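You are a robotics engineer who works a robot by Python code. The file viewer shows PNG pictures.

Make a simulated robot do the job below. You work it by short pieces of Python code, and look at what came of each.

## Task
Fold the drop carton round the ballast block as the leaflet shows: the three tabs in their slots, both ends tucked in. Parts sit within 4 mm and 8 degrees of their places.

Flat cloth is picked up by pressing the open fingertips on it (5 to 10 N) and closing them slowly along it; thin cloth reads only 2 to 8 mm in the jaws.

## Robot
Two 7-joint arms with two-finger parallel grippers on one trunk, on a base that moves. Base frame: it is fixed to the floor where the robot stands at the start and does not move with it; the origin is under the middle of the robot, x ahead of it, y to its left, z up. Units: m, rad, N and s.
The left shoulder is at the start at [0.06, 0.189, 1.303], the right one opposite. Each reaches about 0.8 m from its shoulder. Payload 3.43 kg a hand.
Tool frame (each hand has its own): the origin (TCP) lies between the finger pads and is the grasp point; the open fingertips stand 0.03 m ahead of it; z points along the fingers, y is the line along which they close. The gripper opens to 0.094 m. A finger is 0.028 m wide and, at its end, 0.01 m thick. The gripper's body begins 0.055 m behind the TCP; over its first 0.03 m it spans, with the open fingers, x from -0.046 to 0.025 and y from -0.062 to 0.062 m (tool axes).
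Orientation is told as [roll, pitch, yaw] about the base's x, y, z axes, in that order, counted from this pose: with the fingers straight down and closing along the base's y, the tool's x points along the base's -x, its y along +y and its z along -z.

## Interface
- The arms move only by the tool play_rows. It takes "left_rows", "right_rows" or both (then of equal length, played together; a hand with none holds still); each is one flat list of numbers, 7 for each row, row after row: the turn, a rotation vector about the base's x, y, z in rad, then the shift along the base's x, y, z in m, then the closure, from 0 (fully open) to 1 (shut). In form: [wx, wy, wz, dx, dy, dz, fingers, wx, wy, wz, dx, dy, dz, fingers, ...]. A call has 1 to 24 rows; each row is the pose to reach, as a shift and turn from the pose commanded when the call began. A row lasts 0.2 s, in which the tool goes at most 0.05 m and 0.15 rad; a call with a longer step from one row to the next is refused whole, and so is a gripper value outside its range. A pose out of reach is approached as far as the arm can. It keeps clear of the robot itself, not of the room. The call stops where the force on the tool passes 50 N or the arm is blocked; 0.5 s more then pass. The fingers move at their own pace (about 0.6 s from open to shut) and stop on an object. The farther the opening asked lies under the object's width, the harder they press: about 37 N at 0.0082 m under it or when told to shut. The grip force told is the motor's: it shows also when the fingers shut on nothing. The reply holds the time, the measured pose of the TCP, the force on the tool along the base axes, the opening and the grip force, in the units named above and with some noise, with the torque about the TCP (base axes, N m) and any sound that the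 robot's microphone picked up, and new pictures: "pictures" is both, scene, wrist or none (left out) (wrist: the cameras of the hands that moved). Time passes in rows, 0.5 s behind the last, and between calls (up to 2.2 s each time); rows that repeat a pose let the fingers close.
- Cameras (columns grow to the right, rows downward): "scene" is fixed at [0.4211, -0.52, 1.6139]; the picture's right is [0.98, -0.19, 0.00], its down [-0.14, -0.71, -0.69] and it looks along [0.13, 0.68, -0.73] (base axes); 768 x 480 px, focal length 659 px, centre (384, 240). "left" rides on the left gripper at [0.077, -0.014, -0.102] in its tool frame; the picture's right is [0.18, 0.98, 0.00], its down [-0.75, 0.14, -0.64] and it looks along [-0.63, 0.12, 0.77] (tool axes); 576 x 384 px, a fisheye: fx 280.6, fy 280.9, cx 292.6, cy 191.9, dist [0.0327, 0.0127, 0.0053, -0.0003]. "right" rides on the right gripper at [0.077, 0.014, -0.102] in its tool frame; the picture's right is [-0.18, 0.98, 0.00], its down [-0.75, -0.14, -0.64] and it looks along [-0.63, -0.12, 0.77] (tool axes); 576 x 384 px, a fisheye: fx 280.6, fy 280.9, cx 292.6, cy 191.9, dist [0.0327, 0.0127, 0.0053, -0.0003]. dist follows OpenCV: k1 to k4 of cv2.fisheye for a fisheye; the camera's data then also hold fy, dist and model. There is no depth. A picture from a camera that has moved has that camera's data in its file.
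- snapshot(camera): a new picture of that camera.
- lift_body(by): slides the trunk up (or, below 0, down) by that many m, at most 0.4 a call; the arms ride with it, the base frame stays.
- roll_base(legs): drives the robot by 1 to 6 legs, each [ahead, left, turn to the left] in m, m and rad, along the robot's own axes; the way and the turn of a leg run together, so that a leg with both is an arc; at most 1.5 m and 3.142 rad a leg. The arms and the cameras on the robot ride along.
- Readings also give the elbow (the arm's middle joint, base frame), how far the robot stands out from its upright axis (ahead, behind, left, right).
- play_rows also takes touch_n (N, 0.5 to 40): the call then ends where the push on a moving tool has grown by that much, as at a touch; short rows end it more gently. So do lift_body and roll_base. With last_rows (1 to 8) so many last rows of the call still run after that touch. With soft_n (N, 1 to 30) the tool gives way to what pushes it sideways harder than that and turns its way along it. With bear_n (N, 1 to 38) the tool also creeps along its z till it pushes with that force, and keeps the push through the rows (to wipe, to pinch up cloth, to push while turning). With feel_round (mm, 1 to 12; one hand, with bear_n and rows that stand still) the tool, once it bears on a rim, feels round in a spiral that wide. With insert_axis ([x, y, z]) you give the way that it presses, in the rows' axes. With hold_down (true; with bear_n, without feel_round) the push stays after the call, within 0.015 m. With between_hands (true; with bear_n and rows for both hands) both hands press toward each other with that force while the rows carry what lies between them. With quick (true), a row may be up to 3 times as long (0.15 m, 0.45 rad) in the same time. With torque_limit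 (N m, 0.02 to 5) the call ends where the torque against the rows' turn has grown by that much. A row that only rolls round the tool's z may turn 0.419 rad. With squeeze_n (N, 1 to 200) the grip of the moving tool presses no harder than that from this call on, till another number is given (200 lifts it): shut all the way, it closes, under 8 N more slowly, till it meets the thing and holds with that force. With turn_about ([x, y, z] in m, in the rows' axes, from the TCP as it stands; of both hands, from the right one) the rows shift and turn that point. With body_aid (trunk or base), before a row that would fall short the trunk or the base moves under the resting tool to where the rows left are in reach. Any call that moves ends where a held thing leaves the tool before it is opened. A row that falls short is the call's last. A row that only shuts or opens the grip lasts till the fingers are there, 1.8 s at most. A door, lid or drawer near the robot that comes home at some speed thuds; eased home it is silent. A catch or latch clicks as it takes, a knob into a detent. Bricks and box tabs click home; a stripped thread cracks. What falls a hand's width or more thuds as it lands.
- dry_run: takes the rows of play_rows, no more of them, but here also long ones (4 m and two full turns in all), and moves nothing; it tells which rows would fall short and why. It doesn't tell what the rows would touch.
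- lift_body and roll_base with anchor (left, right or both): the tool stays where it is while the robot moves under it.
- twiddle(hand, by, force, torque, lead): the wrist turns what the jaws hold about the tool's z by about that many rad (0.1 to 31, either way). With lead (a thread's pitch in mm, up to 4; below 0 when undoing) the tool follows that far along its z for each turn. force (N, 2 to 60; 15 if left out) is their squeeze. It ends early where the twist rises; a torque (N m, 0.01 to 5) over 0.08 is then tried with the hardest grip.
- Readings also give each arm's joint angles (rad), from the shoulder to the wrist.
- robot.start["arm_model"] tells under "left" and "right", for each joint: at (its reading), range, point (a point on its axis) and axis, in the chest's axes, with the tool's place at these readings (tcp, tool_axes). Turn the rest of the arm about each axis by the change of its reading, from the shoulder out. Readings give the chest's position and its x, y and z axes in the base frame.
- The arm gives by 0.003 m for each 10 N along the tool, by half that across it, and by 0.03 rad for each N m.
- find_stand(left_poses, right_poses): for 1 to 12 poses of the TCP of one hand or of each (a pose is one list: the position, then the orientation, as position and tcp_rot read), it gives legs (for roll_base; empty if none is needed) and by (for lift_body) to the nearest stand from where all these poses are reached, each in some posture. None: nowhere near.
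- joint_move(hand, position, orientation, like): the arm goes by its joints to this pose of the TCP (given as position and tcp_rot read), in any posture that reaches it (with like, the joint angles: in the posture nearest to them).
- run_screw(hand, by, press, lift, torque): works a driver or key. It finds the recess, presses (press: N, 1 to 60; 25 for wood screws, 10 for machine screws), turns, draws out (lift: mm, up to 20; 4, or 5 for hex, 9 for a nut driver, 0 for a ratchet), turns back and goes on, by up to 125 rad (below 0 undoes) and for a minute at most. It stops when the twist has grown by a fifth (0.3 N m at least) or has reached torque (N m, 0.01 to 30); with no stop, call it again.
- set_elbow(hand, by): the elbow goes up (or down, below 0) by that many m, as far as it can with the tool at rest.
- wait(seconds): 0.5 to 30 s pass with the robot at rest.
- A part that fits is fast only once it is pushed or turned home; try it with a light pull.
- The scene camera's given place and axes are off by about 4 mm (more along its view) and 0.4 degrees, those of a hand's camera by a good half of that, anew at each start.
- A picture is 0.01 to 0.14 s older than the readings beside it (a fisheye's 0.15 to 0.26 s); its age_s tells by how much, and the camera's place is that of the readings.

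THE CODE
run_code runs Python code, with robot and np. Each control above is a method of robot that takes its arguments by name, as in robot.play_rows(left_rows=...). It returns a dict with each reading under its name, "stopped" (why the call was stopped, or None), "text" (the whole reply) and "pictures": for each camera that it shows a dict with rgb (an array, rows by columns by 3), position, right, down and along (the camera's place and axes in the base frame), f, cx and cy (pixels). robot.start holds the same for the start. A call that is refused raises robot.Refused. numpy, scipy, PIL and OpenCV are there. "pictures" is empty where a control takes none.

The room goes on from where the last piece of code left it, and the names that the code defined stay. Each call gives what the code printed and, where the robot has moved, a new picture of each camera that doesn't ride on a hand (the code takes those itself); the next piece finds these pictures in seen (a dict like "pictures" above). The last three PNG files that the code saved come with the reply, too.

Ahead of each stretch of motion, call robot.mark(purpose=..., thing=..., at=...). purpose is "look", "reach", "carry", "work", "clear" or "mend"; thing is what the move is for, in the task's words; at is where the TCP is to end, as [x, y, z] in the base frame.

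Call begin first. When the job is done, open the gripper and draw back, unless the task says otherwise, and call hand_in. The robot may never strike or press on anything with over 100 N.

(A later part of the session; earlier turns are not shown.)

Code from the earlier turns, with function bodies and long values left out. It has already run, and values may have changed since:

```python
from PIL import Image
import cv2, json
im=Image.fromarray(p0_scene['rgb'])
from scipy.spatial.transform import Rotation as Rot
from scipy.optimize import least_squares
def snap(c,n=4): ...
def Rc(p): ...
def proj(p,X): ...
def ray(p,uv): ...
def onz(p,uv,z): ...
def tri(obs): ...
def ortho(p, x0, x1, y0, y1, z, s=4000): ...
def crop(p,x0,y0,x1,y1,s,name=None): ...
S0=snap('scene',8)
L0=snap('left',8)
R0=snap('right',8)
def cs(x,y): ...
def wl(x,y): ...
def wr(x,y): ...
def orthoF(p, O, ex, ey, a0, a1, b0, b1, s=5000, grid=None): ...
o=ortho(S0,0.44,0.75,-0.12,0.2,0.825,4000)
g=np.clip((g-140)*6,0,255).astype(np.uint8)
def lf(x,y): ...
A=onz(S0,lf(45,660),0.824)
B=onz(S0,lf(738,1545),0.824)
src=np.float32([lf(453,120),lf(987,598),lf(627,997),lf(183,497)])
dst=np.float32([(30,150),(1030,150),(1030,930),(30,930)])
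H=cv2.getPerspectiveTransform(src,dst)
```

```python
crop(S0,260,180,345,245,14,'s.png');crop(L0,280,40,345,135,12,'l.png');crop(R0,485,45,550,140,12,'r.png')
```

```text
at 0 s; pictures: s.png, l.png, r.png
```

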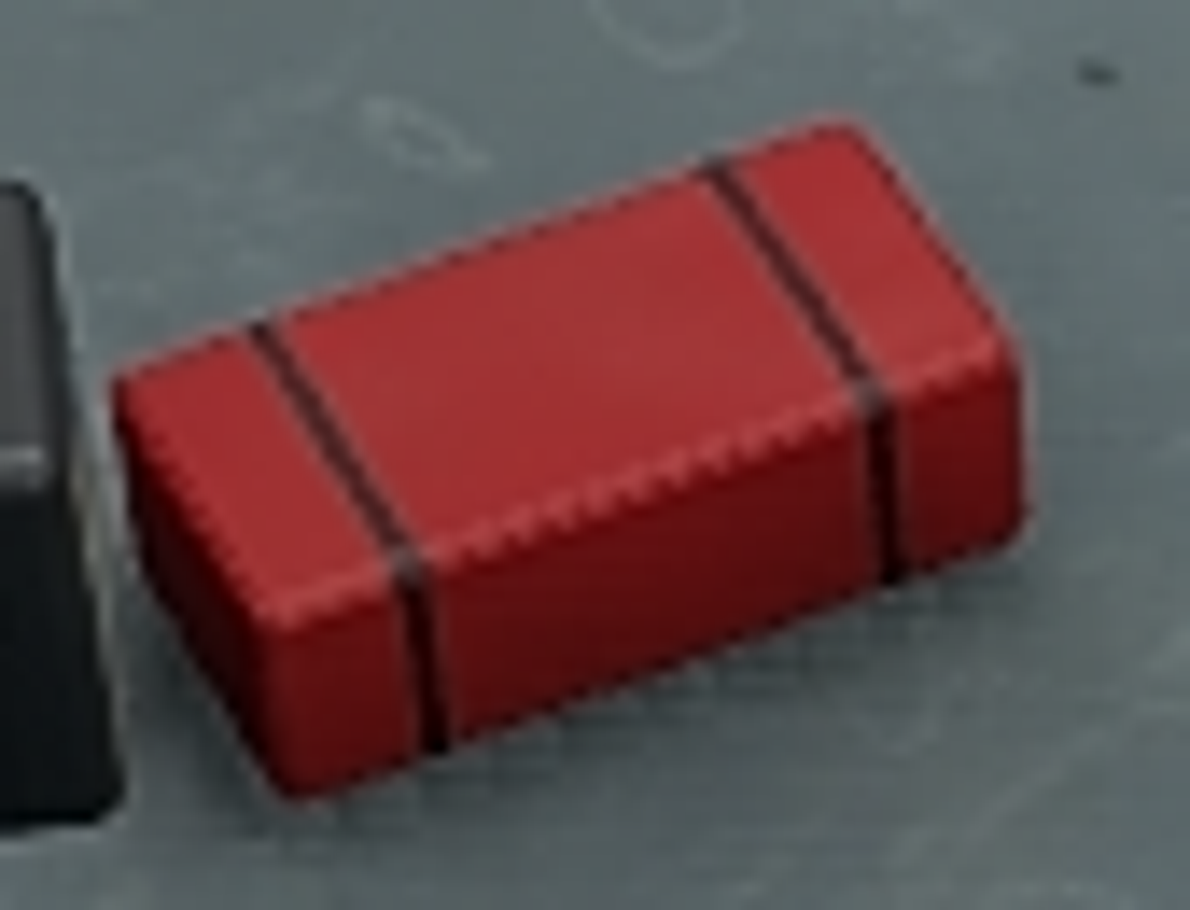

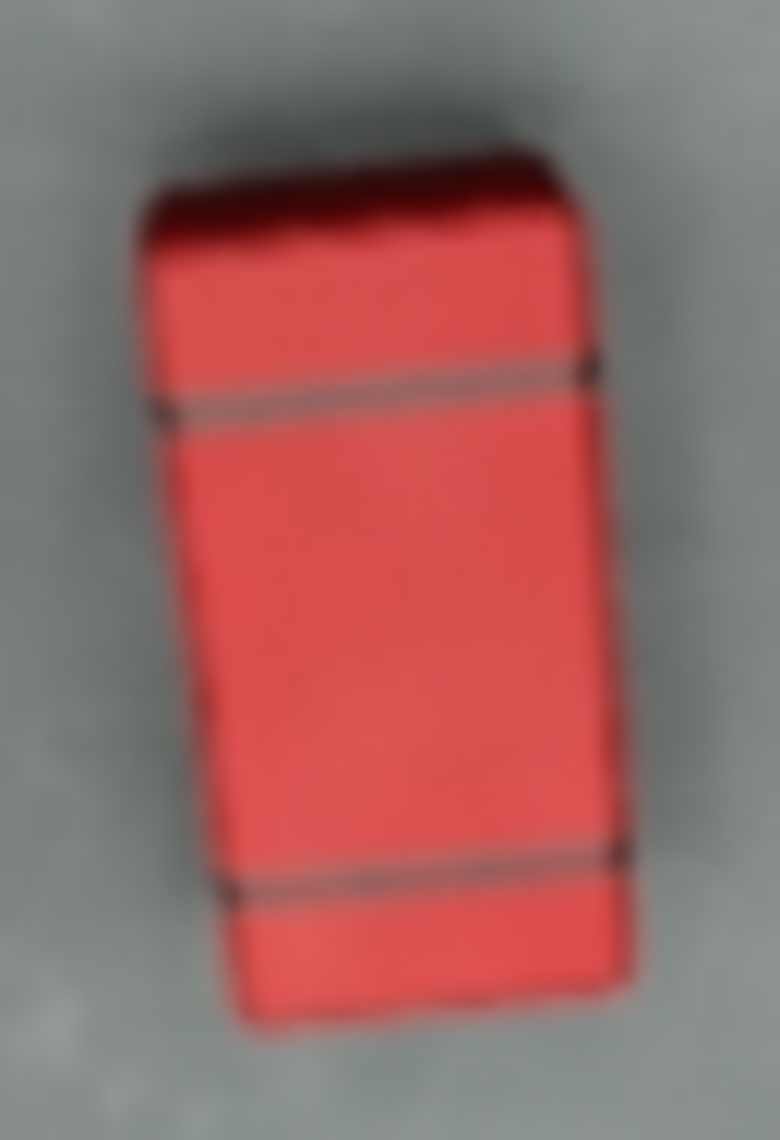

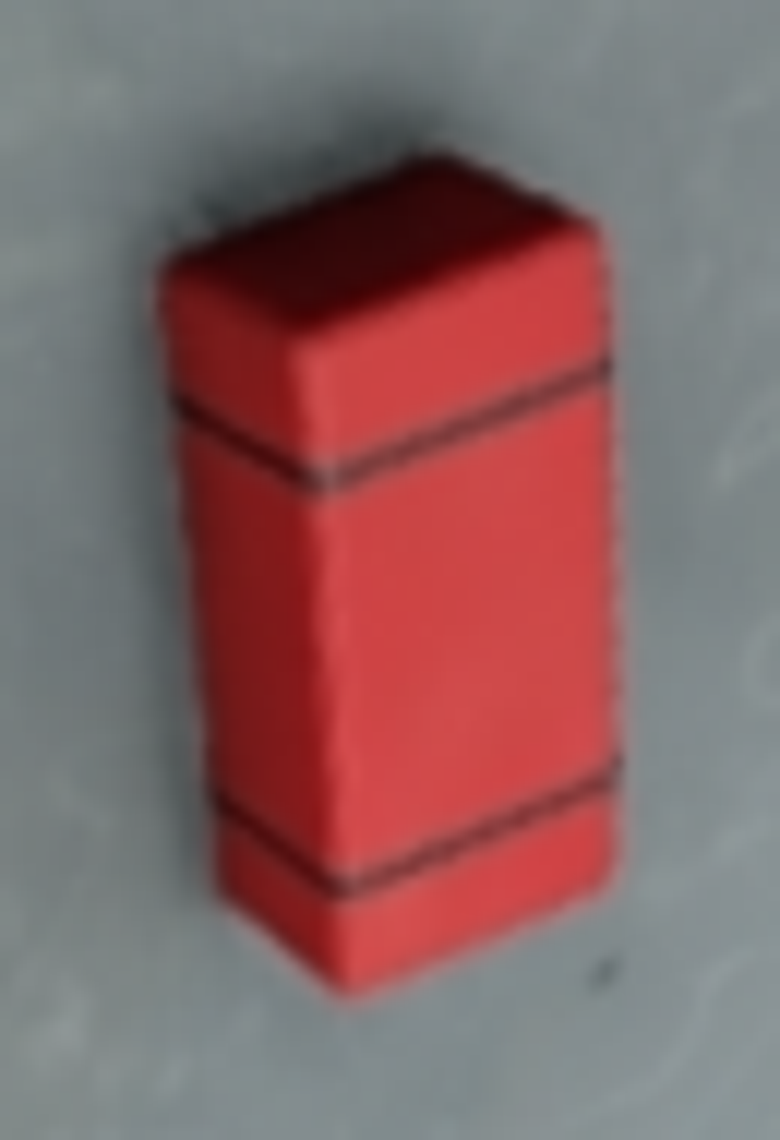

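```python
def C(x0,y0,s): return lambda x,y:(x0+x/s-.5,y0+y/s-.5)
fs=C(260,180,14);fl=C(280,40,12);fr=C(485,45,12)
obs=[(S0,fs(108,378),(-1,1,1)),(S0,fs(852,108),(1,1,1)),(S0,fs(1025,345),(1,-1,1)),(S0,fs(270,628),(-1,-1,1)),(S0,fs(288,812),(-1,-1,0)),(S0,fs(1030,535),(1,-1,0)),
(L0,fl(135,248),(-1,-1,1)),(L0,fl(592,200),(-1,1,1)),(L0,fl(640,990),(1,1,1)),(L0,fl(238,1038),(1,-1,1)),(L0,fl(148,185),(-1,-1,0)),(L0,fl(548,145),(-1,1,0)),
(R0,fr(292,335),(-1,-1,1)),(R0,fr(608,218),(-1,1,1)),(R0,fr(622,885),(1,1,1)),(R0,fr(345,1008),(1,-1,1)),(R0,fr(155,268),(-1,-1,0)),(R0,fr(440,143),(-1,1,0)),(R0,fr(215,895),(1,-1,0))]
def res(q):
    x,y,z,a,l,w,h=q[:7];out=[]
    for p,uv,(i,j,k) in obs:
        X=np.array([x+i*l/2*np.cos(a)-j*w/2*np.sin(a),y+i*l/2*np.sin(a)+j*w/2*np.cos(a),z+k*h])
        o=q[7:9] if p is S0 else (q[9:11] if p is R0 else 0)
        out+=list(proj(p,X)[0]-uv+o)
    return np.r_[out,q[7:]*0.3]
s=least_squares(res,[.46,.27,.824,.28,.09,.045,.04,0,0,0,0]);print(s.x.round(4),np.degrees(s.x[3]),np.abs(s.fun).max())
blk=s.x
big=cv2.warpPerspective(S0['rgb'],np.diag([2,2,1.])@H,(3120,2800),flags=cv2.INTER_CUBIC)
Image.fromarray(big[400:1100,1040:2060]).resize((1530,1050),Image.BICUBIC).save('a.png')
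Image.fromarray(big[1100:1850,1040:3120]).save('b.png')
Image.fromarray(np.hstack([big[1100:1850,40:1040],big[300:1050,2060:3060]])).save('c.png')
```

```text
[ 0.432   0.2875  0.8231  0.3155  0.0974  0.0484  0.0311  0.3869 -2.1581
 -1.1502 -2.0096] 18.074780427094357 0.7100503951158998
at 0 s; pictures: a.png, c.png
```

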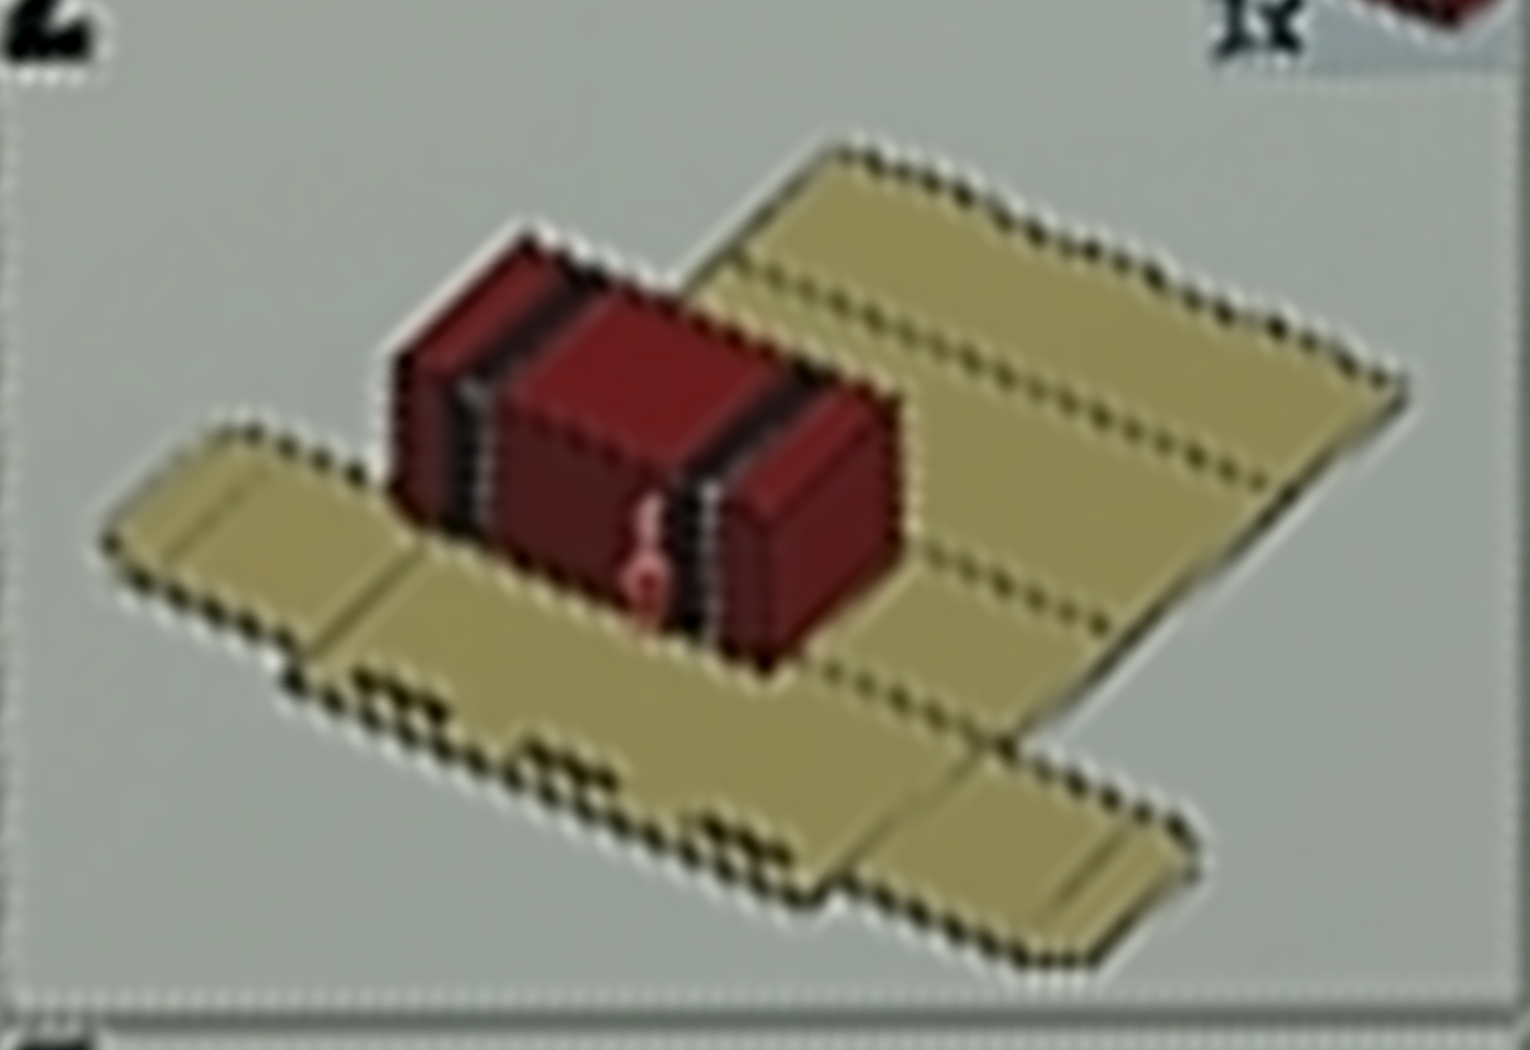

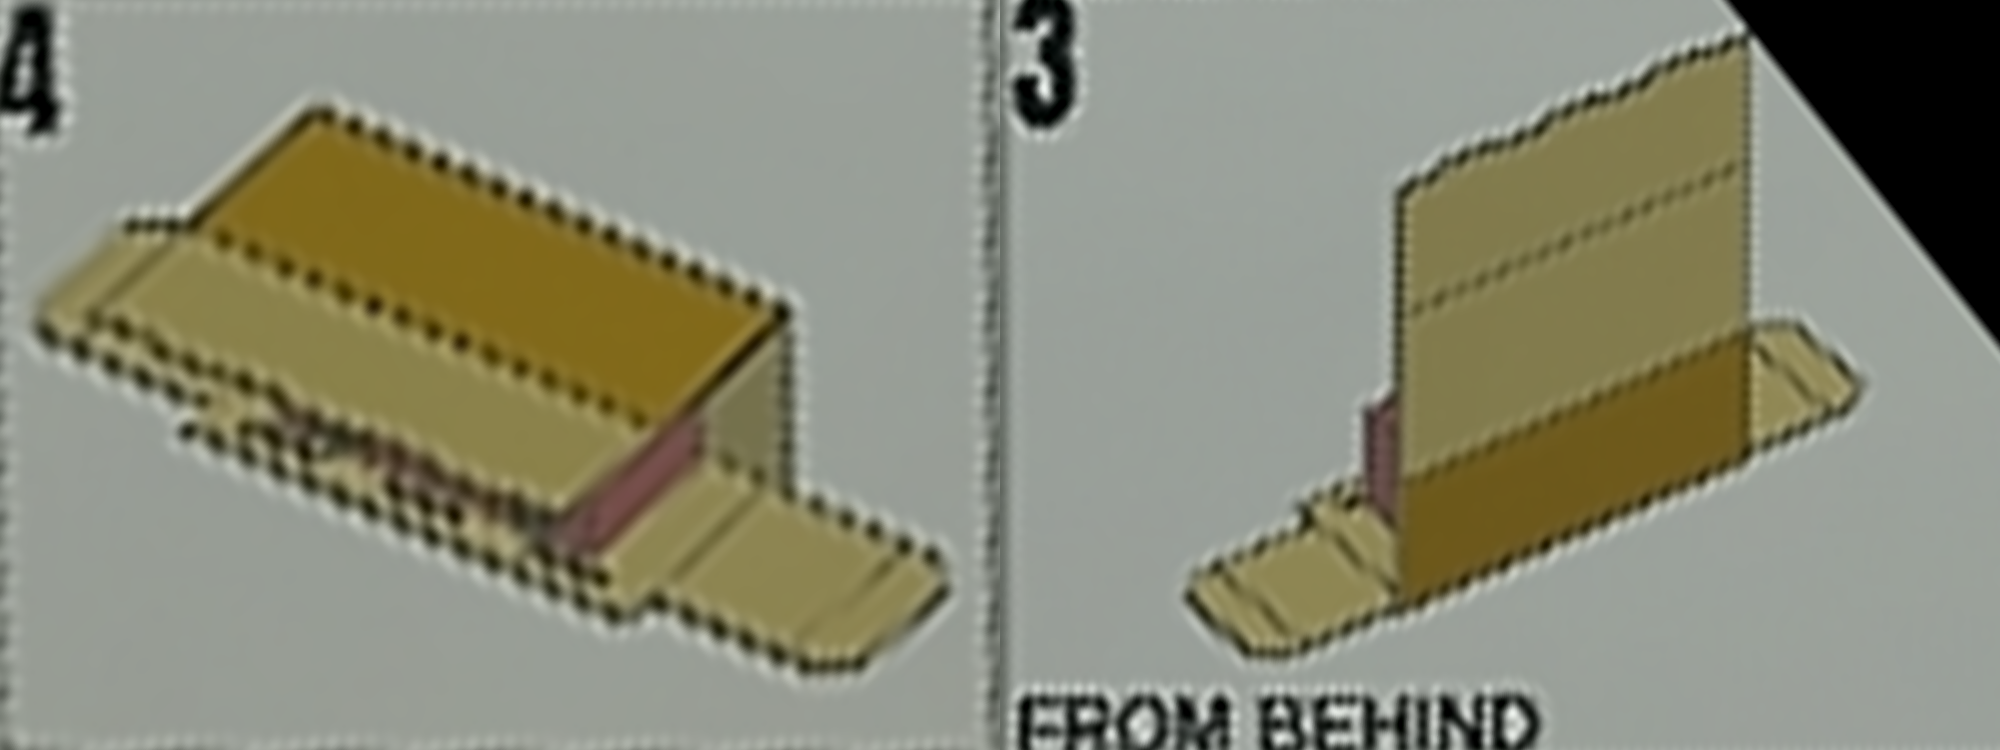

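```python
a=crop(R0,140,125,240,255,7);b=crop(R0,365,95,490,225,7)
g=lambda im:(255*(np.array(im)/255.)**0.5).astype(np.uint8)
Image.fromarray(np.hstack([g(a),g(b)])).save('a.png')
crop(S0,90,100,300,350,6,'b.png')
ang=np.radians(15.9);U=np.array([np.cos(ang),np.sin(ang),0]);V=np.array([-np.sin(ang),np.cos(ang),0]);Z=np.array([0,0,1.])
O=np.array([0.5548,0.042,0.824])
def cf(X): X=np.array(X)-O; return np.array([X@U,X@V,X[2]])
def W(u,v,z): return O+u*U+v*V+z*Z
print('leaflet foot',cf(A),cf(B))
d=ray(S0,lf(476,30));n=(A-B)/np.linalg.norm(A-B);t=((A-S0['position'])@n)/(d@n);T=S0['position']+t*d;print('top',cf(T))
for uv in [(243,274),(339,480),(250,272),(350,480)]: print(cf(onz(S0,uv,0.824)))
for z in (0.15,0.25,0.35): print(onz(S0,(235,470),z),onz(S0,(200,457),z),onz(S0,(80,470),z))
```

```text
leaflet foot [0.17672156 0.09222219 0.        ] [ 0.16932058 -0.32674755  0.        ]
top [0.32592206 0.0895866  0.25889323]
[-0.17719286  0.19914642  0.        ]
[-0.17761622 -0.17252506  0.        ]
[-0.16600531  0.19815962  0.        ]
[-0.16555777 -0.17859332  0.        ]
[0.20838849 0.19205543 0.15      ] [0.12932278 0.23911759 0.15      ] [-0.14161822  0.25890664  0.15      ]
[0.22291896 0.14341444 0.25      ] [0.14925428 0.18726175 0.25      ] [-0.10317856  0.205699    0.25      ]
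[0.23744943 0.09477345 0.35      ] [0.16918578 0.13540591 0.35      ] [-0.0647389   0.15249136  0.35      ]
at 0 s; pictures: a.png, b.png
```

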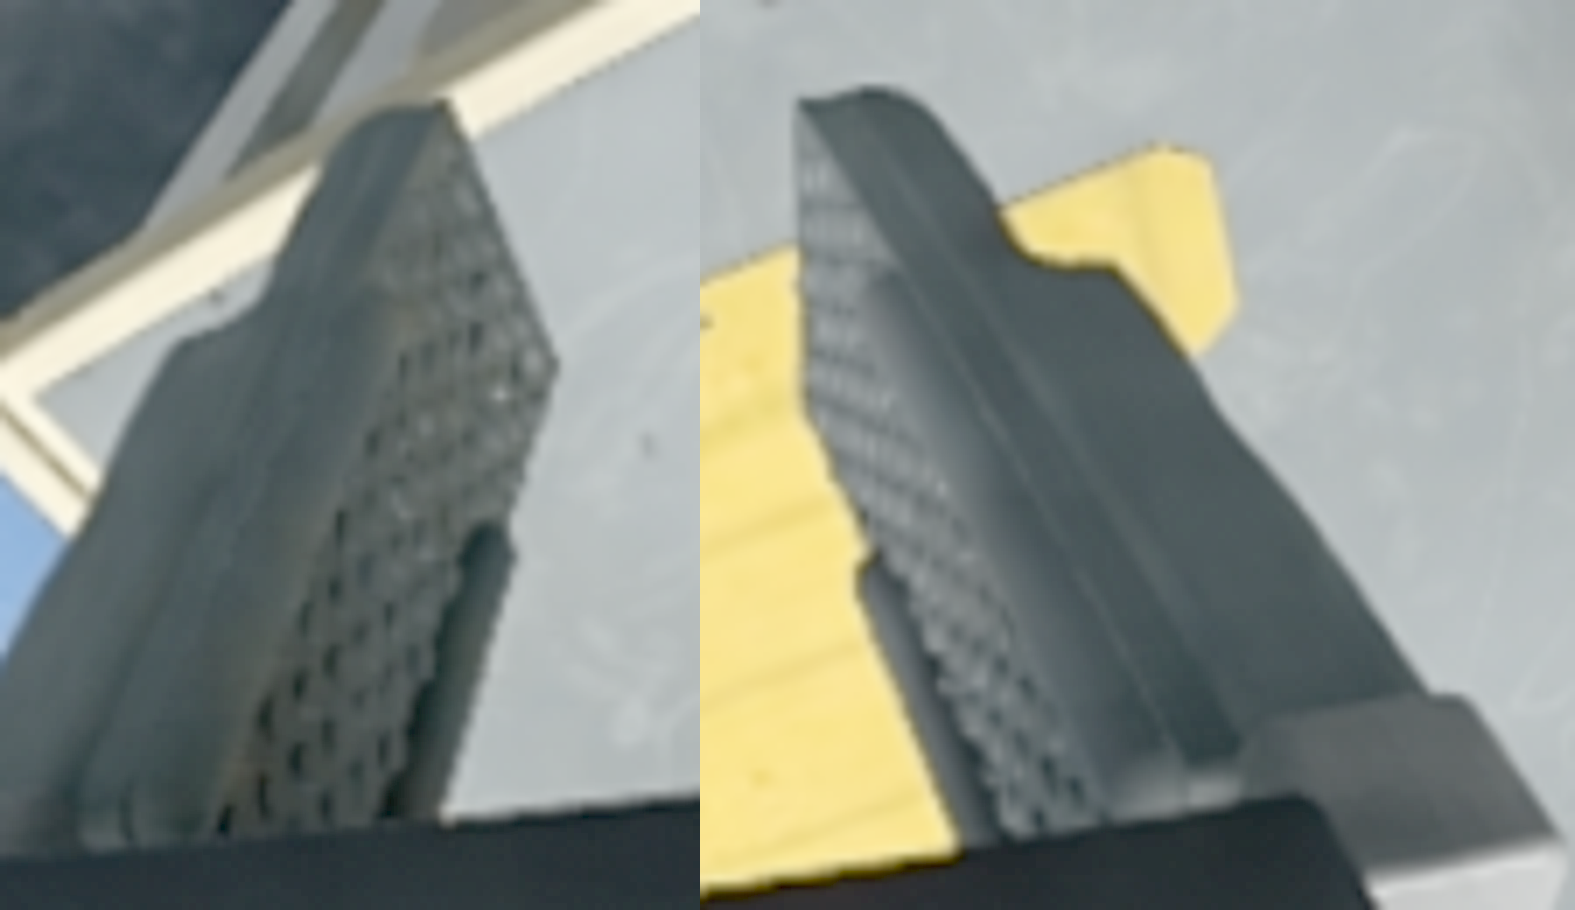

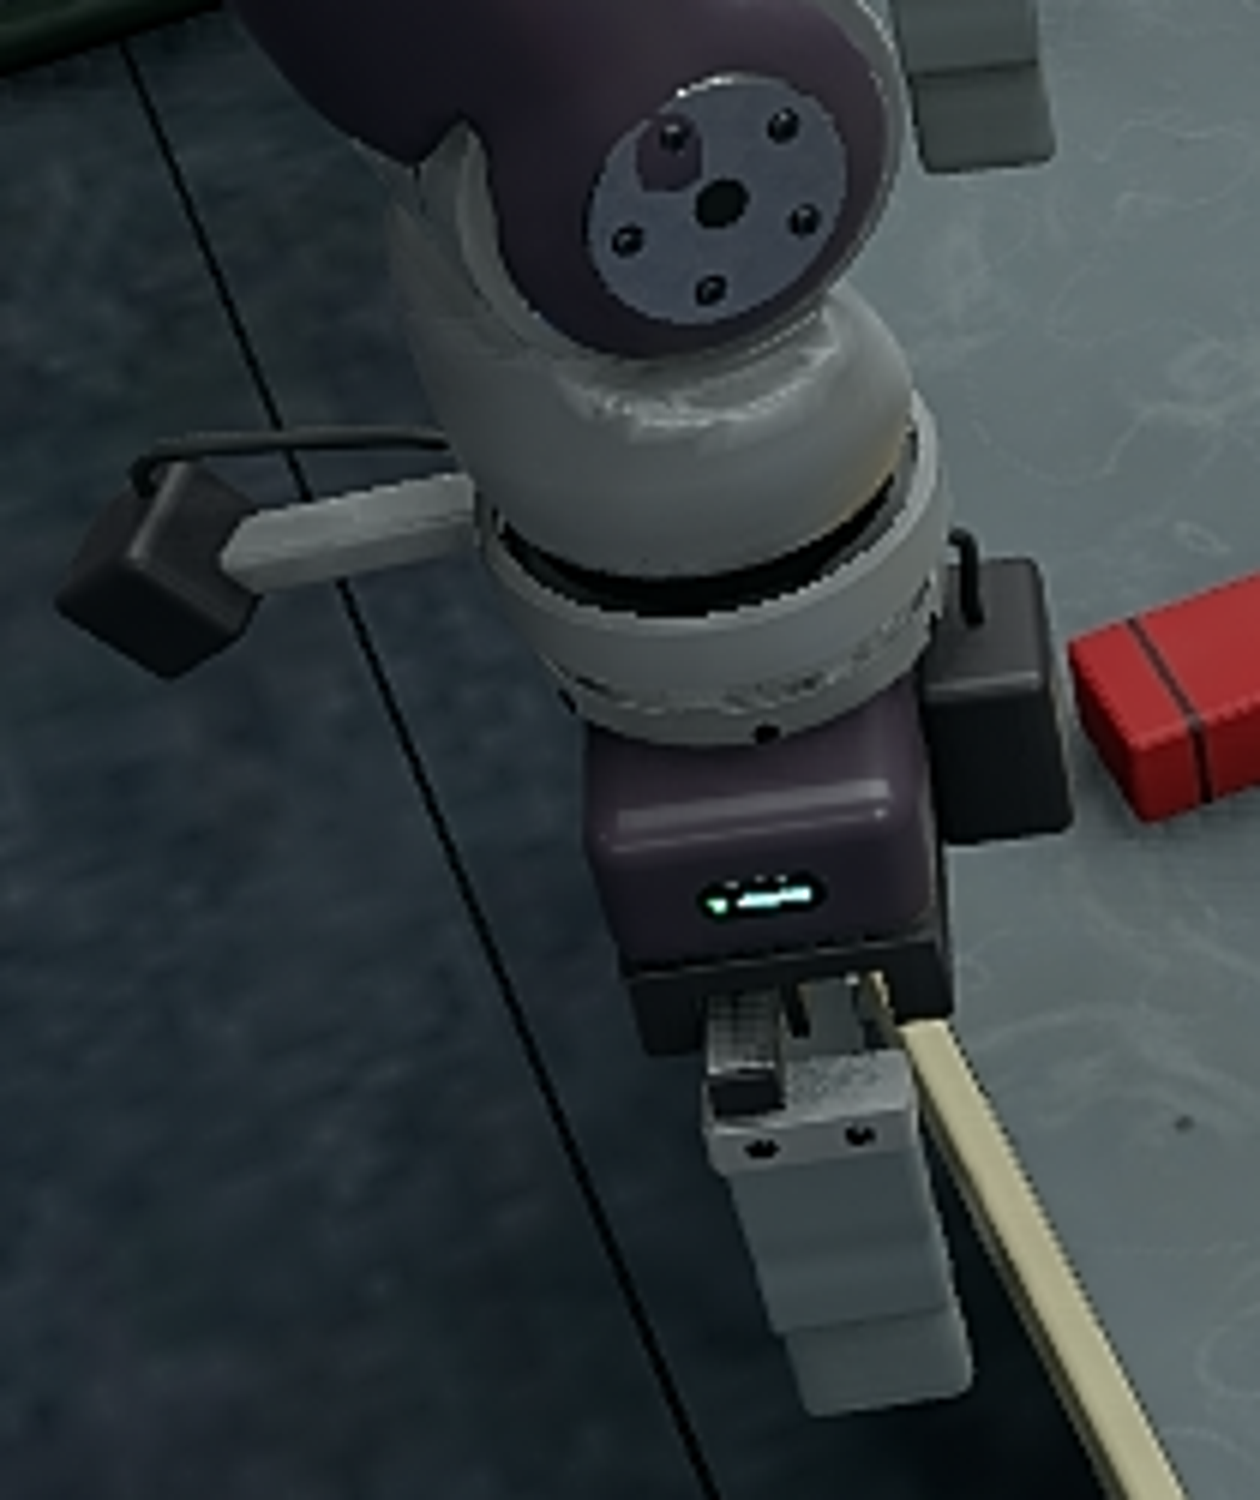

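```python
R00=np.diag([-1.,1,-1])
def Rt(rpy): return Rot.from_euler('xyz',rpy).as_matrix()@R00
def rpy(R): return Rot.from_matrix(R@R00.T).as_euler('xyz')
st=robot.start
Rr=Rt(st['right_tcp_rot']);pr=np.array(st['right_position'])
def toolpt(p,uv,Rr,pr,x):
    o=Rr.T@(p['position']-pr);d=Rr.T@ray(p,uv);return (o+d*(x-o[0])/d[0]).round(4)
fa=C(140,125,7);fb=C(365-100,95,7)
for q in [(797,100),(830,97),(880,87),(925,110),(1000,208),(1025,255),(1115,265),(1215,405),(1430,690)]: print(q,toolpt(R0,fb(*q),Rr,pr,0.014))
print(toolpt(R0,fb(802,400),Rr,pr,-0.014))
for q in [(445,98),(410,103),(360,115),(320,165),(255,305),(185,345)]: print(q,toolpt(R0,fa(*q),Rr,pr,0.014))
print(toolpt(R0,fa(558,365),Rr,pr,-0.014))
def Rax(a,t): return Rot.from_rotvec(np.array(a)*np.radians(t)).as_matrix()
def Rh(yaw,pitch=0,side=0):
    # yaw (deg) relative to the carton; pitch: top of the hand leans toward +u; side: top leans toward +v
    return Rax(V,pitch)@Rax(U,-side)@Rax(Z,yaw+np.degrees(ang))@R00
def pose(p,R): return list(map(float,p))+list(map(float,rpy(R)))
zt=0.824
lp=[pose([0.432,0.2875,0.86],Rh(2)),pose(W(-0.029,0,0.04),Rh(-90)),pose(W(-0.029,0.09,0.03),Rh(-90,0,35)),pose(W(-0.029,0.13,0.03),Rh(0))]
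rp=[pose(W(0.11,0,0.03),Rh(90,3)),pose(W(0.11,-0.03,0.10),Rh(90,3)),pose(W(-0.03,0,0.2),Rh(90)),pose(W(-0.03,0,0.04),Rh(90)),pose(W(-0.03,-0.13,0.03),Rh(0))]
print(robot.find_stand(left_poses=lp,right_poses=rp))
```

```text
(797, 100) [0.014  0.0478 0.0306]
(830, 97) [0.014  0.0503 0.0305]
(880, 87) [0.014  0.0544 0.0312]
(925, 110) [0.014  0.0564 0.0264]
(1000, 208) [0.014  0.0565 0.0104]
(1025, 255) [0.014  0.056  0.0039]
(1115, 265) [0.014  0.0612 0.0014]
(1215, 405) [ 0.014   0.0609 -0.0149]
(1430, 690) [ 0.014   0.0618 -0.0399]
[-0.014   0.0482  0.0327]
(445, 98) [ 0.014  -0.0476  0.0306]
(410, 103) [ 0.014  -0.0509  0.0311]
(360, 115) [ 0.014  -0.0553  0.0309]
(320, 165) [ 0.014  -0.0565  0.0236]
(255, 305) [ 0.014  -0.0551  0.0044]
(185, 345) [ 0.014  -0.0596  0.001 ]
[-0.014  -0.0481  0.0322]
{'stopped': None, 'text': 'legs: [[0.3, 0.0, 0.0]]\nby: 0.0', 'legs': [[0.3, 0.0, 0.0]], 'by': 0.0, 'pictures': {}}
at 0 s; pictures: scene
```

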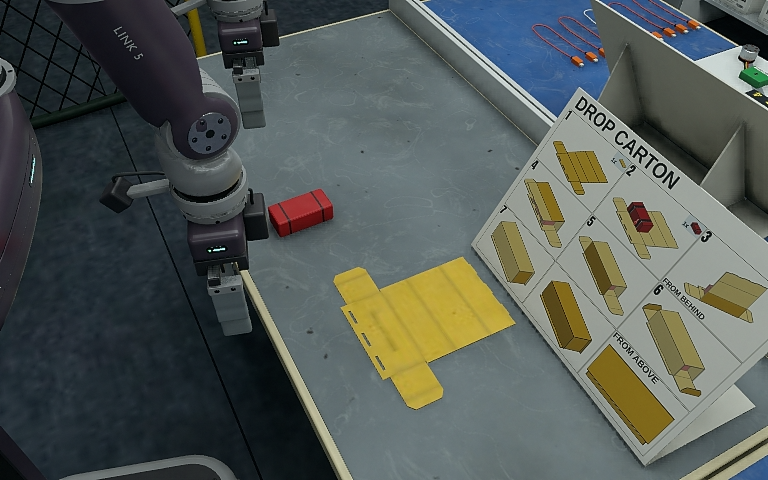

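```python
AM=robot.start['arm_model']
def fk(h,q):
    m=AM[h];R=np.eye(3);t=np.zeros(3);pts=[]
    for i in range(7):
        a=np.array(m['axis'][i]);a/=np.linalg.norm(a);p=np.array(m['point'][i]);pts.append(R@p+t)
        Ri=Rot.from_rotvec(a*(q[i]-m['at'][i])).as_matrix()
        t=t+R@(p-Ri@p);R=R@Ri
    return R@np.array(m['tcp'])+t,R@np.array(m['tool_axes']).T,np.array(pts)
def ik(h,p,R,chest,head,q0=None):
    Rb=Rax(Z,np.degrees(head));p=Rb.T@(np.array(p)-chest);R=Rb.T@R;m=AM[h];lo,hi=np.array(m['range']).T
    q0=np.array(m['at']) if q0 is None else np.array(q0)
    def f(q):
        a,b,_=fk(h,q);return np.r_[(a-p)*10,Rot.from_matrix(b@R.T).as_rotvec(),(q-q0)*0.003]
    s=least_squares(f,np.clip(q0,lo+.04,hi-.04),bounds=(lo+.03,hi-.03));return s.x.round(2),round(np.linalg.norm(s.fun[:6]),3)
for dz in (-0.05,-0.1):
    ch=W(-0.42,0.02,0);ch[2]=1.3025+dz
    print(dz)
    for h,ps in(('left',lp),('right',rp+[pose(W(-0.03,-0.09,0.03),Rh(90,0,-40)),pose(W(0.15,-0.0,0.03),Rh(0)),pose(W(-0.03,-0.0,0.06),Rh(90,-30))])):
        for p in ps: print(h,cf(p[:3]).round(3),*ik(h,p[:3],Rt(p[3:]),ch,ang))
from scipy.spatial.transform import Slerp
cmd={};last={}
def sync(r,hs=('left','right')):
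    for h in hs:
        g=cmd[h][2] if h in cmd else 0.
        cmd[h]=[np.array(r[h+'_position'],float),Rt(r[h+'_tcp_rot']),g]
def meas(h): return np.array(last[h+'_position'],float),Rt(last[h+'_tcp_rot'])
def show(r,hs=('left','right')):
    last.update({k:v for k,v in r.items() if k!='pictures'})
    print('t',r.get('time'),'stopped:',r['stopped'])
    for l in r['text'].split('\n'):
        if not any(l.startswith(k) for k in('left_','right_','time','trunk travel','robot x','stands out','chest')): print('  >',l)
    for h in hs:
        if h+'_position' not in r: continue
        p,R=meas(h);F=np.array(r[h+'_force']);M=np.array(r[h+'_moment'])
        print(' ',h,'uvz mm',(cf(p)*1000).round(1),'err',(np.array([U,V,Z])@(p-cmd[h][0])*1000).round(1),np.degrees(np.array([U,V,Z])@Rot.from_matrix(R@cmd[h][1].T).as_rotvec()).round(1),'F',np.round([F@U,F@V,F[2]],1),'M',np.round([M@U,M@V,M[2]],2),'w',r[h+'_width'],'gf',r[h+'_gripper_force'])
def clo(w): return float(np.clip(1-w/0.094,0,1))
def seg(a,b,n,ease=True):
    out=[];rv=Rot.from_matrix(b[1]@a[1].T).as_rotvec()
    for i in range(1,n+1):
        s=i/n
        if ease: s=0.5*s+0.5*(s*s*(3-2*s))
        out.append([a[0]+s*(b[0]-a[0]),Rot.from_rotvec(rv*s).as_matrix()@a[1],a[2]+s*(b[2]-a[2])])
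    return out
def path(h,wps,ease=True):
    # wps: (p,R,closure,n rows); None keeps the value
    cur=cmd[h];out=[]
    for p,R,g,n in wps:
        nx=[cur[0] if p is None else np.array(p,float),cur[1] if R is None else R,cur[2] if g is None else g]
        out+=seg(cur,nx,n,ease);cur=nx
    return out
def rows_of(h,P):
    p0,R0_,_=cmd[h];o=[]
    for p,R,g in P: o+=list(Rot.from_matrix(R@R0_.T).as_rotvec())+list(p-p0)+[float(np.clip(g,0,1))]
    return [float(x) for x in o]
def play(left=None,right=None,dry=False,**kw):
    Ps={h:list(P) for h,P in(('left',left),('right',right)) if P is not None}
    n=max(len(P) for P in Ps.values())
    for P in Ps.values(): P+= [P[-1]]*(n-len(P))
    a={h+'_rows':rows_of(h,P) for h,P in Ps.items()}
    if dry:
        r=robot.dry_run(**a);print(r['text']);return r
    r=robot.play_rows(**a,**kw)
    for h,P in Ps.items(): cmd[h]=[P[-1][0].copy(),P[-1][1].copy(),P[-1][2]]
    if r['stopped'] or 'bear_n' in kw or 'soft_n' in kw: sync(r,Ps.keys())
    show(r);return r
def mark(purpose,thing,at): robot.mark(purpose=purpose,thing=thing,at=[float(x) for x in at])
sync(robot.start)
```

```text
-0.05
left [-0.051  0.27   0.036] [ 0.2   0.9   0.56  1.7  -0.03 -0.01 -0.14] 0.0
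left [-0.029 -0.     0.04 ] [-0.56  1.02  0.41  1.48  0.01  0.23 -1.02] 0.0
left [-0.029  0.09   0.03 ] [-0.    1.19  0.29  1.7  -1.52 -0.61 -0.07] 0.0
left [-0.029  0.13   0.03 ] [-0.23  0.96  0.51  1.62  0.02  0.06  0.21] 0.0
right [ 0.11 -0.    0.03] [-0.34  1.43  0.08  0.97  0.03  0.71 -1.25] 0.0
right [ 0.11 -0.03  0.1 ] [-0.28  1.18  0.14  1.17  0.02  0.71 -1.31] 0.0
right [-0.03 -0.    0.2 ] [-0.47  0.55  0.34  1.82  0.    0.43 -1.1 ] 0.0
right [-0.03 -0.    0.04] [-0.47  0.99  0.42  1.57 -0.    0.16 -1.1 ] 0.0
right [-0.03 -0.13  0.03] [-0.12  0.97  0.47  1.67 -0.02  0.02  0.14] 0.0
right [-0.03 -0.09  0.03] [ 0.16  1.2   0.33  1.63 -1.7  -0.69 -0.04] 0.0
right [0.15 0.   0.03] [-0.32  1.58 -0.02  0.76 -0.    0.82  0.32] 0.0
right [-0.03 -0.    0.06] [-0.64  0.31  1.63  0.95 -2.1   0.35  1.13] 0.0
-0.1
left [-0.051  0.27   0.036] [ 0.2   0.72  0.56  1.8   0.01  0.06 -0.17] 0.0
left [-0.029 -0.     0.04 ] [-0.56  0.87  0.41  1.58  0.    0.29 -1.02] 0.0
left [-0.029  0.09   0.03 ] [-0.    1.03  0.28  1.83 -1.57 -0.61 -0.  ] 0.0
left [-0.029  0.13   0.03 ] [-0.23  0.79  0.51  1.72  0.01  0.12  0.22] 0.0
right [ 0.11 -0.    0.03] [-0.34  1.27  0.11  1.08  0.03  0.73 -1.25] 0.0
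right [ 0.11 -0.03  0.1 ] [-0.28  1.05  0.14  1.24  0.02  0.77 -1.3 ] 0.0
right [-0.03 -0.    0.2 ] [-0.47  0.45  0.29  1.85  0.    0.55 -1.1 ] 0.0
right [-0.03 -0.    0.04] [-0.47  0.84  0.42  1.67 -0.    0.22 -1.1 ] 0.0
right [-0.03 -0.13  0.03] [-0.12  0.79  0.49  1.76 -0.01  0.09  0.12] 0.0
right [-0.03 -0.09  0.03] [ 0.16  1.04  0.33  1.76 -1.74 -0.7   0.01] 0.0
right [0.15 0.   0.03] [-0.32  1.4   0.02  0.9  -0.    0.81  0.32] 0.0
right [-0.03 -0.    0.06] [-0.64  0.08  1.63  1.11 -1.89  0.32  0.91] 0.0
at 0 s; pictures: none, as the robot has not moved
```

```python
mark('reach','ballast block',[0.445,0.29,1.01])
r=robot.roll_base(legs=[[0.137,-0.0736,0.2775]]);sync(r);show(r)
L1=snap('left');R1=snap('right')
r=robot.lift_body(by=-0.11);sync(r);show(r);print(r['text'])
L2=snap('left');R2=snap('right');S2=snap('scene')
crop(L2,0,0,576,384,2,'l.png');crop(R2,60,0,516,280,3,'r.png')
```

```text
t 2.0 stopped: None
  left uvz mm [-36.3 268.8 298.2] err [0. 0. 0.] [0. 0. 0.] F [-0.3  0.6  0.3] M [-0.01  0.01 -0.01] w 0.094 gf 0.1
  right uvz mm [-74.8 -30.5 264.2] err [0. 0. 0.] [0. 0. 0.] F [-0.7  0.1 -0.5] M [0.01 0.01 0.  ] w 0.0943 gf 0.1
t 3.9 stopped: None
  left uvz mm [-36.3 268.1 189.1] err [0. 0. 0.] [0. 0. 0.] F [ 0.4 -0.5 -0.4] M [ 0.02 -0.04 -0.02] w 0.094 gf 0.2
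  right uvz mm [-75.1 -30.7 154.1] err [0. 0. 0.] [0. 0. 0.] F [-0.4  0.4  0.4] M [ 0.    0.   -0.01] w 0.0943 gf 0.1
time: 3.9
left_position: [0.4464, 0.2899, 1.0131]
left_tcp_rot: [-0.001, 0.001, 0.277]
left_force: [0.5, -0.4, -0.4]
left_moment: [0.03, -0.03, -0.02]
left_width: 0.094
left_gripper_force: 0.2
left_joint angles: [0.183, 0.318, 0.375, 1.99, 0.002, 0.461, -0.183]
left_elbow: [0.3105, 0.2211, 1.446]
right_position: [0.491, -0.0081, 0.9781]
right_tcp_rot: [-0.001, 0.002, 0.276]
right_force: [-0.5, 0.3, 0.4]
right_moment: [0.0, 0.0, -0.01]
right_width: 0.0943
right_gripper_force: 0.1
right_joint angles: [-0.45, 0.387, 0.405, 2.023, -0.002, 0.328, 0.452]
right_elbow: [0.4027, -0.0865, 1.4292]
trunk travel left (down, up): [-0.765, 0.225]
robot x, y, heading: [0.1416, -0.0552, 0.275]
stands out: [0.432, 0.255, 0.311, 0.276]
chest position: [0.1447, -0.0539, 1.1955]
chest axes: [[0.9622, 0.2724, -0.0012], [-0.2724, 0.9622, -0.0006], [0.001, 0.0009, 1.0]]
at 4 s; pictures: scene, l.png, r.png
```

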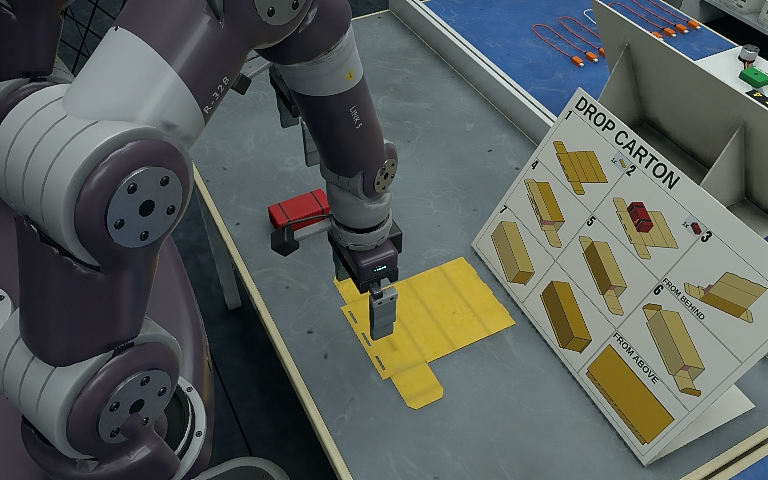

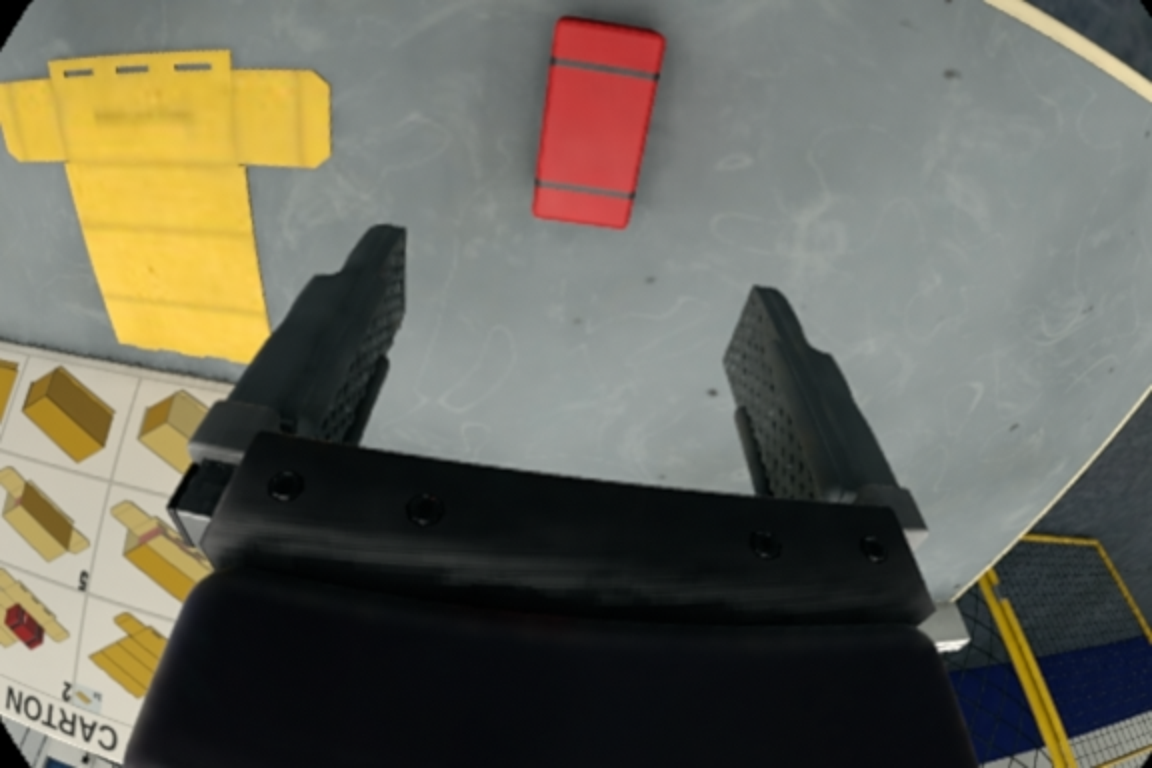

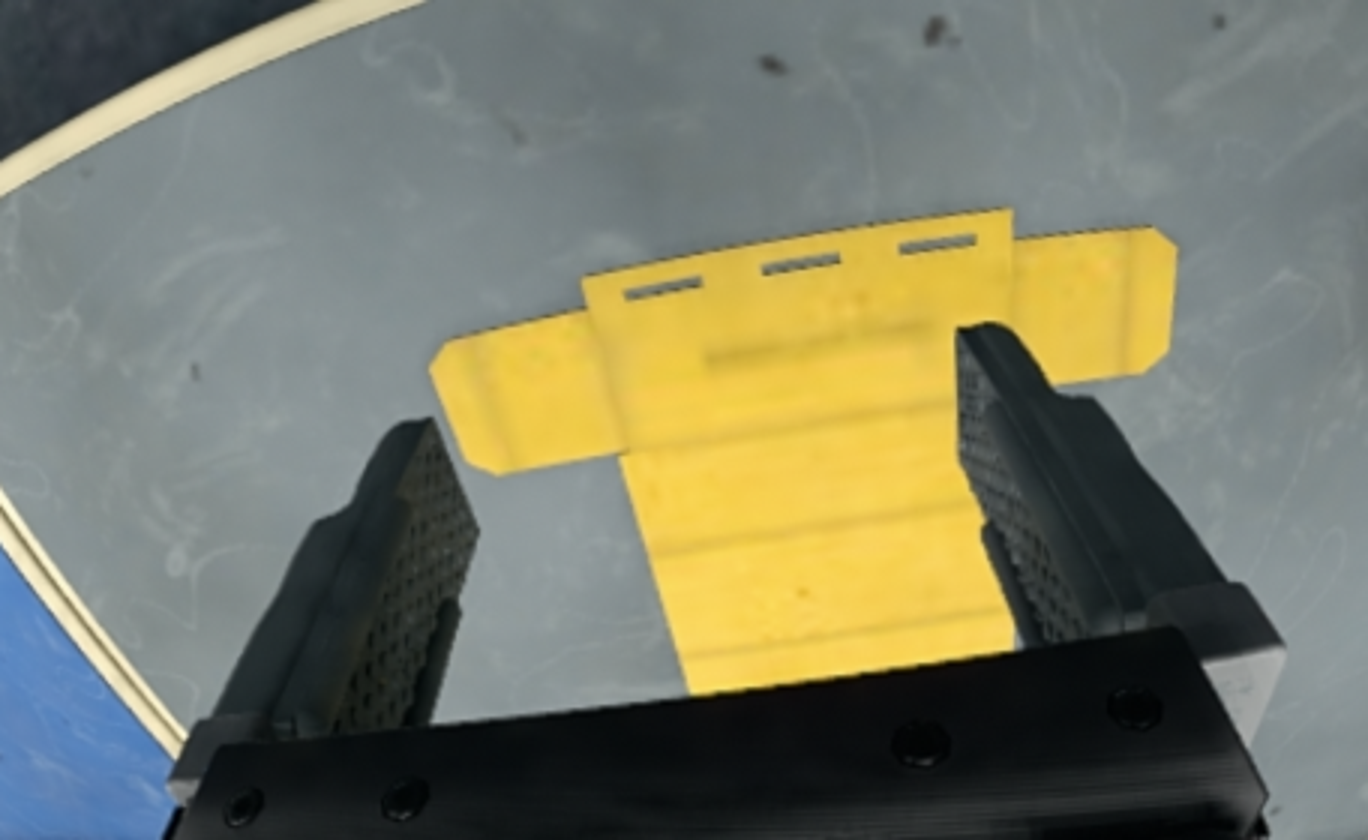

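```python
corr={'scene':np.zeros(6),'left':np.zeros(6),'right':np.zeros(6)}
def cc(p,c,k=None):
    k=corr[c] if k is None else k
    q=dict(p);R=Rc(p);u_,_,vt=np.linalg.svd(R);R=u_@vt
    q['position']=np.array(p['position'])+R.T@k[:3];R2_=Rot.from_rotvec(k[3:]).as_matrix()@R
    q['right'],q['down'],q['along']=R2_;return q
views=[(S0,'scene'),(L0,'left'),(L1,'left'),(L2,'left'),(R0,'right'),(R1,'right'),(R2,'right')]
X0,X1,Y0,Y1,SS=0.30,0.80,-0.25,0.55,2000
def prep(p,c):
    o=ortho(cc(p,c),X0,X1,Y0,Y1,zt,SS);g=cv2.cvtColor(o,cv2.COLOR_RGB2GRAY).astype(np.float32)
    red=(o[...,0].astype(int)-o[...,1])>60
    bad=(cv2.GaussianBlur(g,(0,0),4)<65)|red
    bad=cv2.dilate(bad.astype(np.uint8),np.ones((25,25)))>0
    return cv2.GaussianBlur(g,(0,0),1.5)-cv2.GaussianBlur(g,(0,0),9),bad
def tracks(views):
    G=[prep(*v) for v in views];g0,b0=G[0]
    m=np.zeros(g0.shape,np.uint8)
    ii,jj=np.mgrid[:g0.shape[0],:g0.shape[1]];uu=(X1-ii/SS-O[0])*U[0]+(Y1-jj/SS-O[1])*U[1]
    m[(uu>-0.15)&(uu<0.16)&~b0]=1;m[:40]=0;m[-40:]=0;m[:,:40]=0;m[:,-40:]=0
    pts=cv2.goodFeaturesToTrack(g0,150,0.002,25,mask=m,blockSize=11)[:,0].astype(int);T=[]
    for j,i in pts:
        t=g0[i-18:i+19,j-18:j+19];ob=[(0,proj(cc(*views[0]),[X1-i/SS,Y1-j/SS,zt])[0])]
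        for k in range(1,len(views)):
            g,b=G[k]
            if b[i,j]: continue
            s=cv2.matchTemplate(g[i-34:i+35,j-34:j+35],t,cv2.TM_CCOEFF_NORMED);a,bb=np.unravel_index(s.argmax(),s.shape)
            if s.max()<0.75 or min(a,bb)==0 or max(a,bb)==32: continue
            da=0.5*(s[a-1,bb]-s[a+1,bb])/(s[a-1,bb]-2*s[a,bb]+s[a+1,bb]);db=0.5*(s[a,bb-1]-s[a,bb+1])/(s[a,bb-1]-2*s[a,bb]+s[a,bb+1])
            ob.append((k,proj(cc(*views[k]),[X1-(i+a+da-16)/SS,Y1-(j+bb+db-16)/SS,zt])[0]))
        if len(ob)>=3: T.append(((X1-i/SS,Y1-j/SS),ob))
    return T
def BA(views,T,zfix=None):
    names=['scene','left','right'];sig=np.r_[[.004]*3,[.007]*3,[.0025]*3,[.004]*3,[.0025]*3,[.004]*3]
    P0=np.array([t[0] for t in T]);yel=np.array([cv2.getRectSubPix(S0['rgb'],(5,5),tuple(map(float,t[1][0][1])))[...,0].max()>170 for t in T])
    idx=[[i for i,t in enumerate(T) for k,uv in t[1] if k==kk] for kk in range(len(views))]
    uvs=[np.array([uv for t in T for k,uv in t[1] if k==kk]) for kk in range(len(views))]
    nv=len(views)
    def f(x):
        K={n:x[6*i:6*i+6] for i,n in enumerate(names)};z=x[18];D=x[19:19+6*nv].reshape(-1,6);P=np.c_[x[19+6*nv:].reshape(-1,2),z+0.001*yel];out=[x[:18]/sig,(D/np.r_[[.0003]*3,[.0008]*3]).ravel()]
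        if zfix is not None: out.append([(z-zfix)/0.0003])
        for kk,(p,c) in enumerate(views):
            if idx[kk]:
                e=((proj(cc(p,c,K[c]+D[kk]),P[idx[kk]])-uvs[kk])/0.3).ravel();out.append(e/np.sqrt(np.sqrt(1+e**2/2)))
        return np.concatenate(out)
    s=least_squares(f,np.r_[np.zeros(18),zt,np.zeros(6*nv),P0.ravel()],x_scale=1e-3,max_nfev=25)
    print('n',len(T),[len(i) for i in idx],'rms',np.sqrt(np.mean(s.fun**2)),'z',s.x[18])
    for i,n in enumerate(names): corr[n]=s.x[6*i:6*i+6];print(n,(corr[n]*1000).round(1))
    return s.x[18]
T=tracks(views);zb=BA(views,T)
Image.fromarray(np.hstack([orthoF(cc(p,c),W(0,0,zb-O[2]+.001),U,V,-0.09,0.17,-0.15,0.15,2500) for p,c in(views[0],views[6])])).save('o.png')
```

```text
n 127 [127, 96, 108, 98, 59, 96, 73] rms 0.8317070110826043 z 0.8175868838583881
scene [ 2.1  1.9 -4.   1.3  2.7  1.5]
left [ 3.  -1.6 -0.9  0.3 -4.1 -2.2]
right [ 0.2 -0.8 -0.7  1.3 -3.8 -3. ]
at 4 s; pictures: o.png
```

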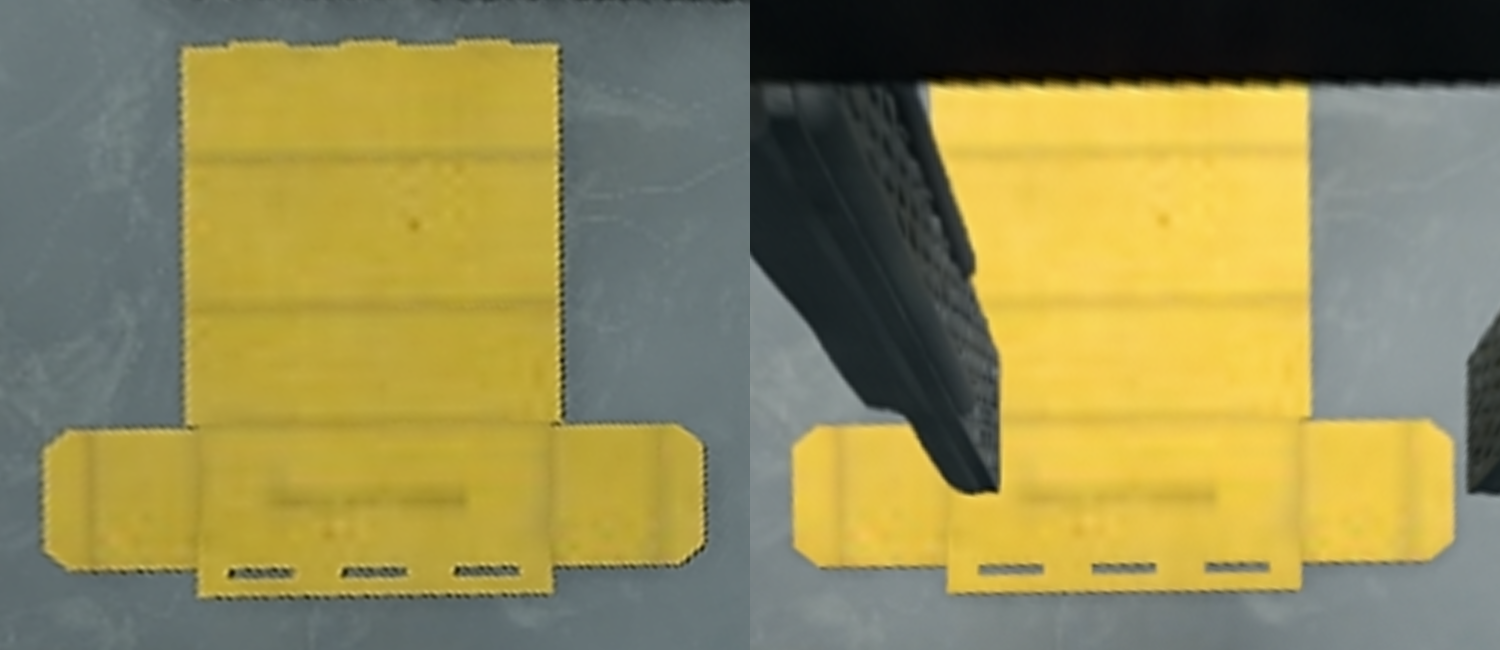

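```python
O=np.array([0.5548,0.042,0.818]);zt=0.818
ims=[orthoF(cc(p,c),W(0,0,.0005),U,V,-0.08,0.02,-0.15,0.15,5000) for p,c in(views[0],views[6],views[3])]
Image.fromarray(np.vstack(ims)).save('o.png')
def enh(o):
    g=o[...,1].astype(float);m=np.median(g[150:350,500:1000]);return np.clip((g-m)*7+150,0,255).astype(np.uint8)
Image.fromarray(np.vstack([enh(o) for o in ims])).save('g.png')
Image.fromarray(np.hstack([orthoF(cc(L2,'left'),W(0,0,z),U,V,-0.13,0.03,0.22,0.32,5000) for z in (0.035,)]+[orthoF(cc(p,c),W(0,0,0.035),U,V,-0.13,0.03,0.22,0.32,5000) for p,c in ((S0,'scene'),(R0,'right'))])).save('b.png')
```

```text
at 4 s; pictures: o.png, g.png, b.png
```

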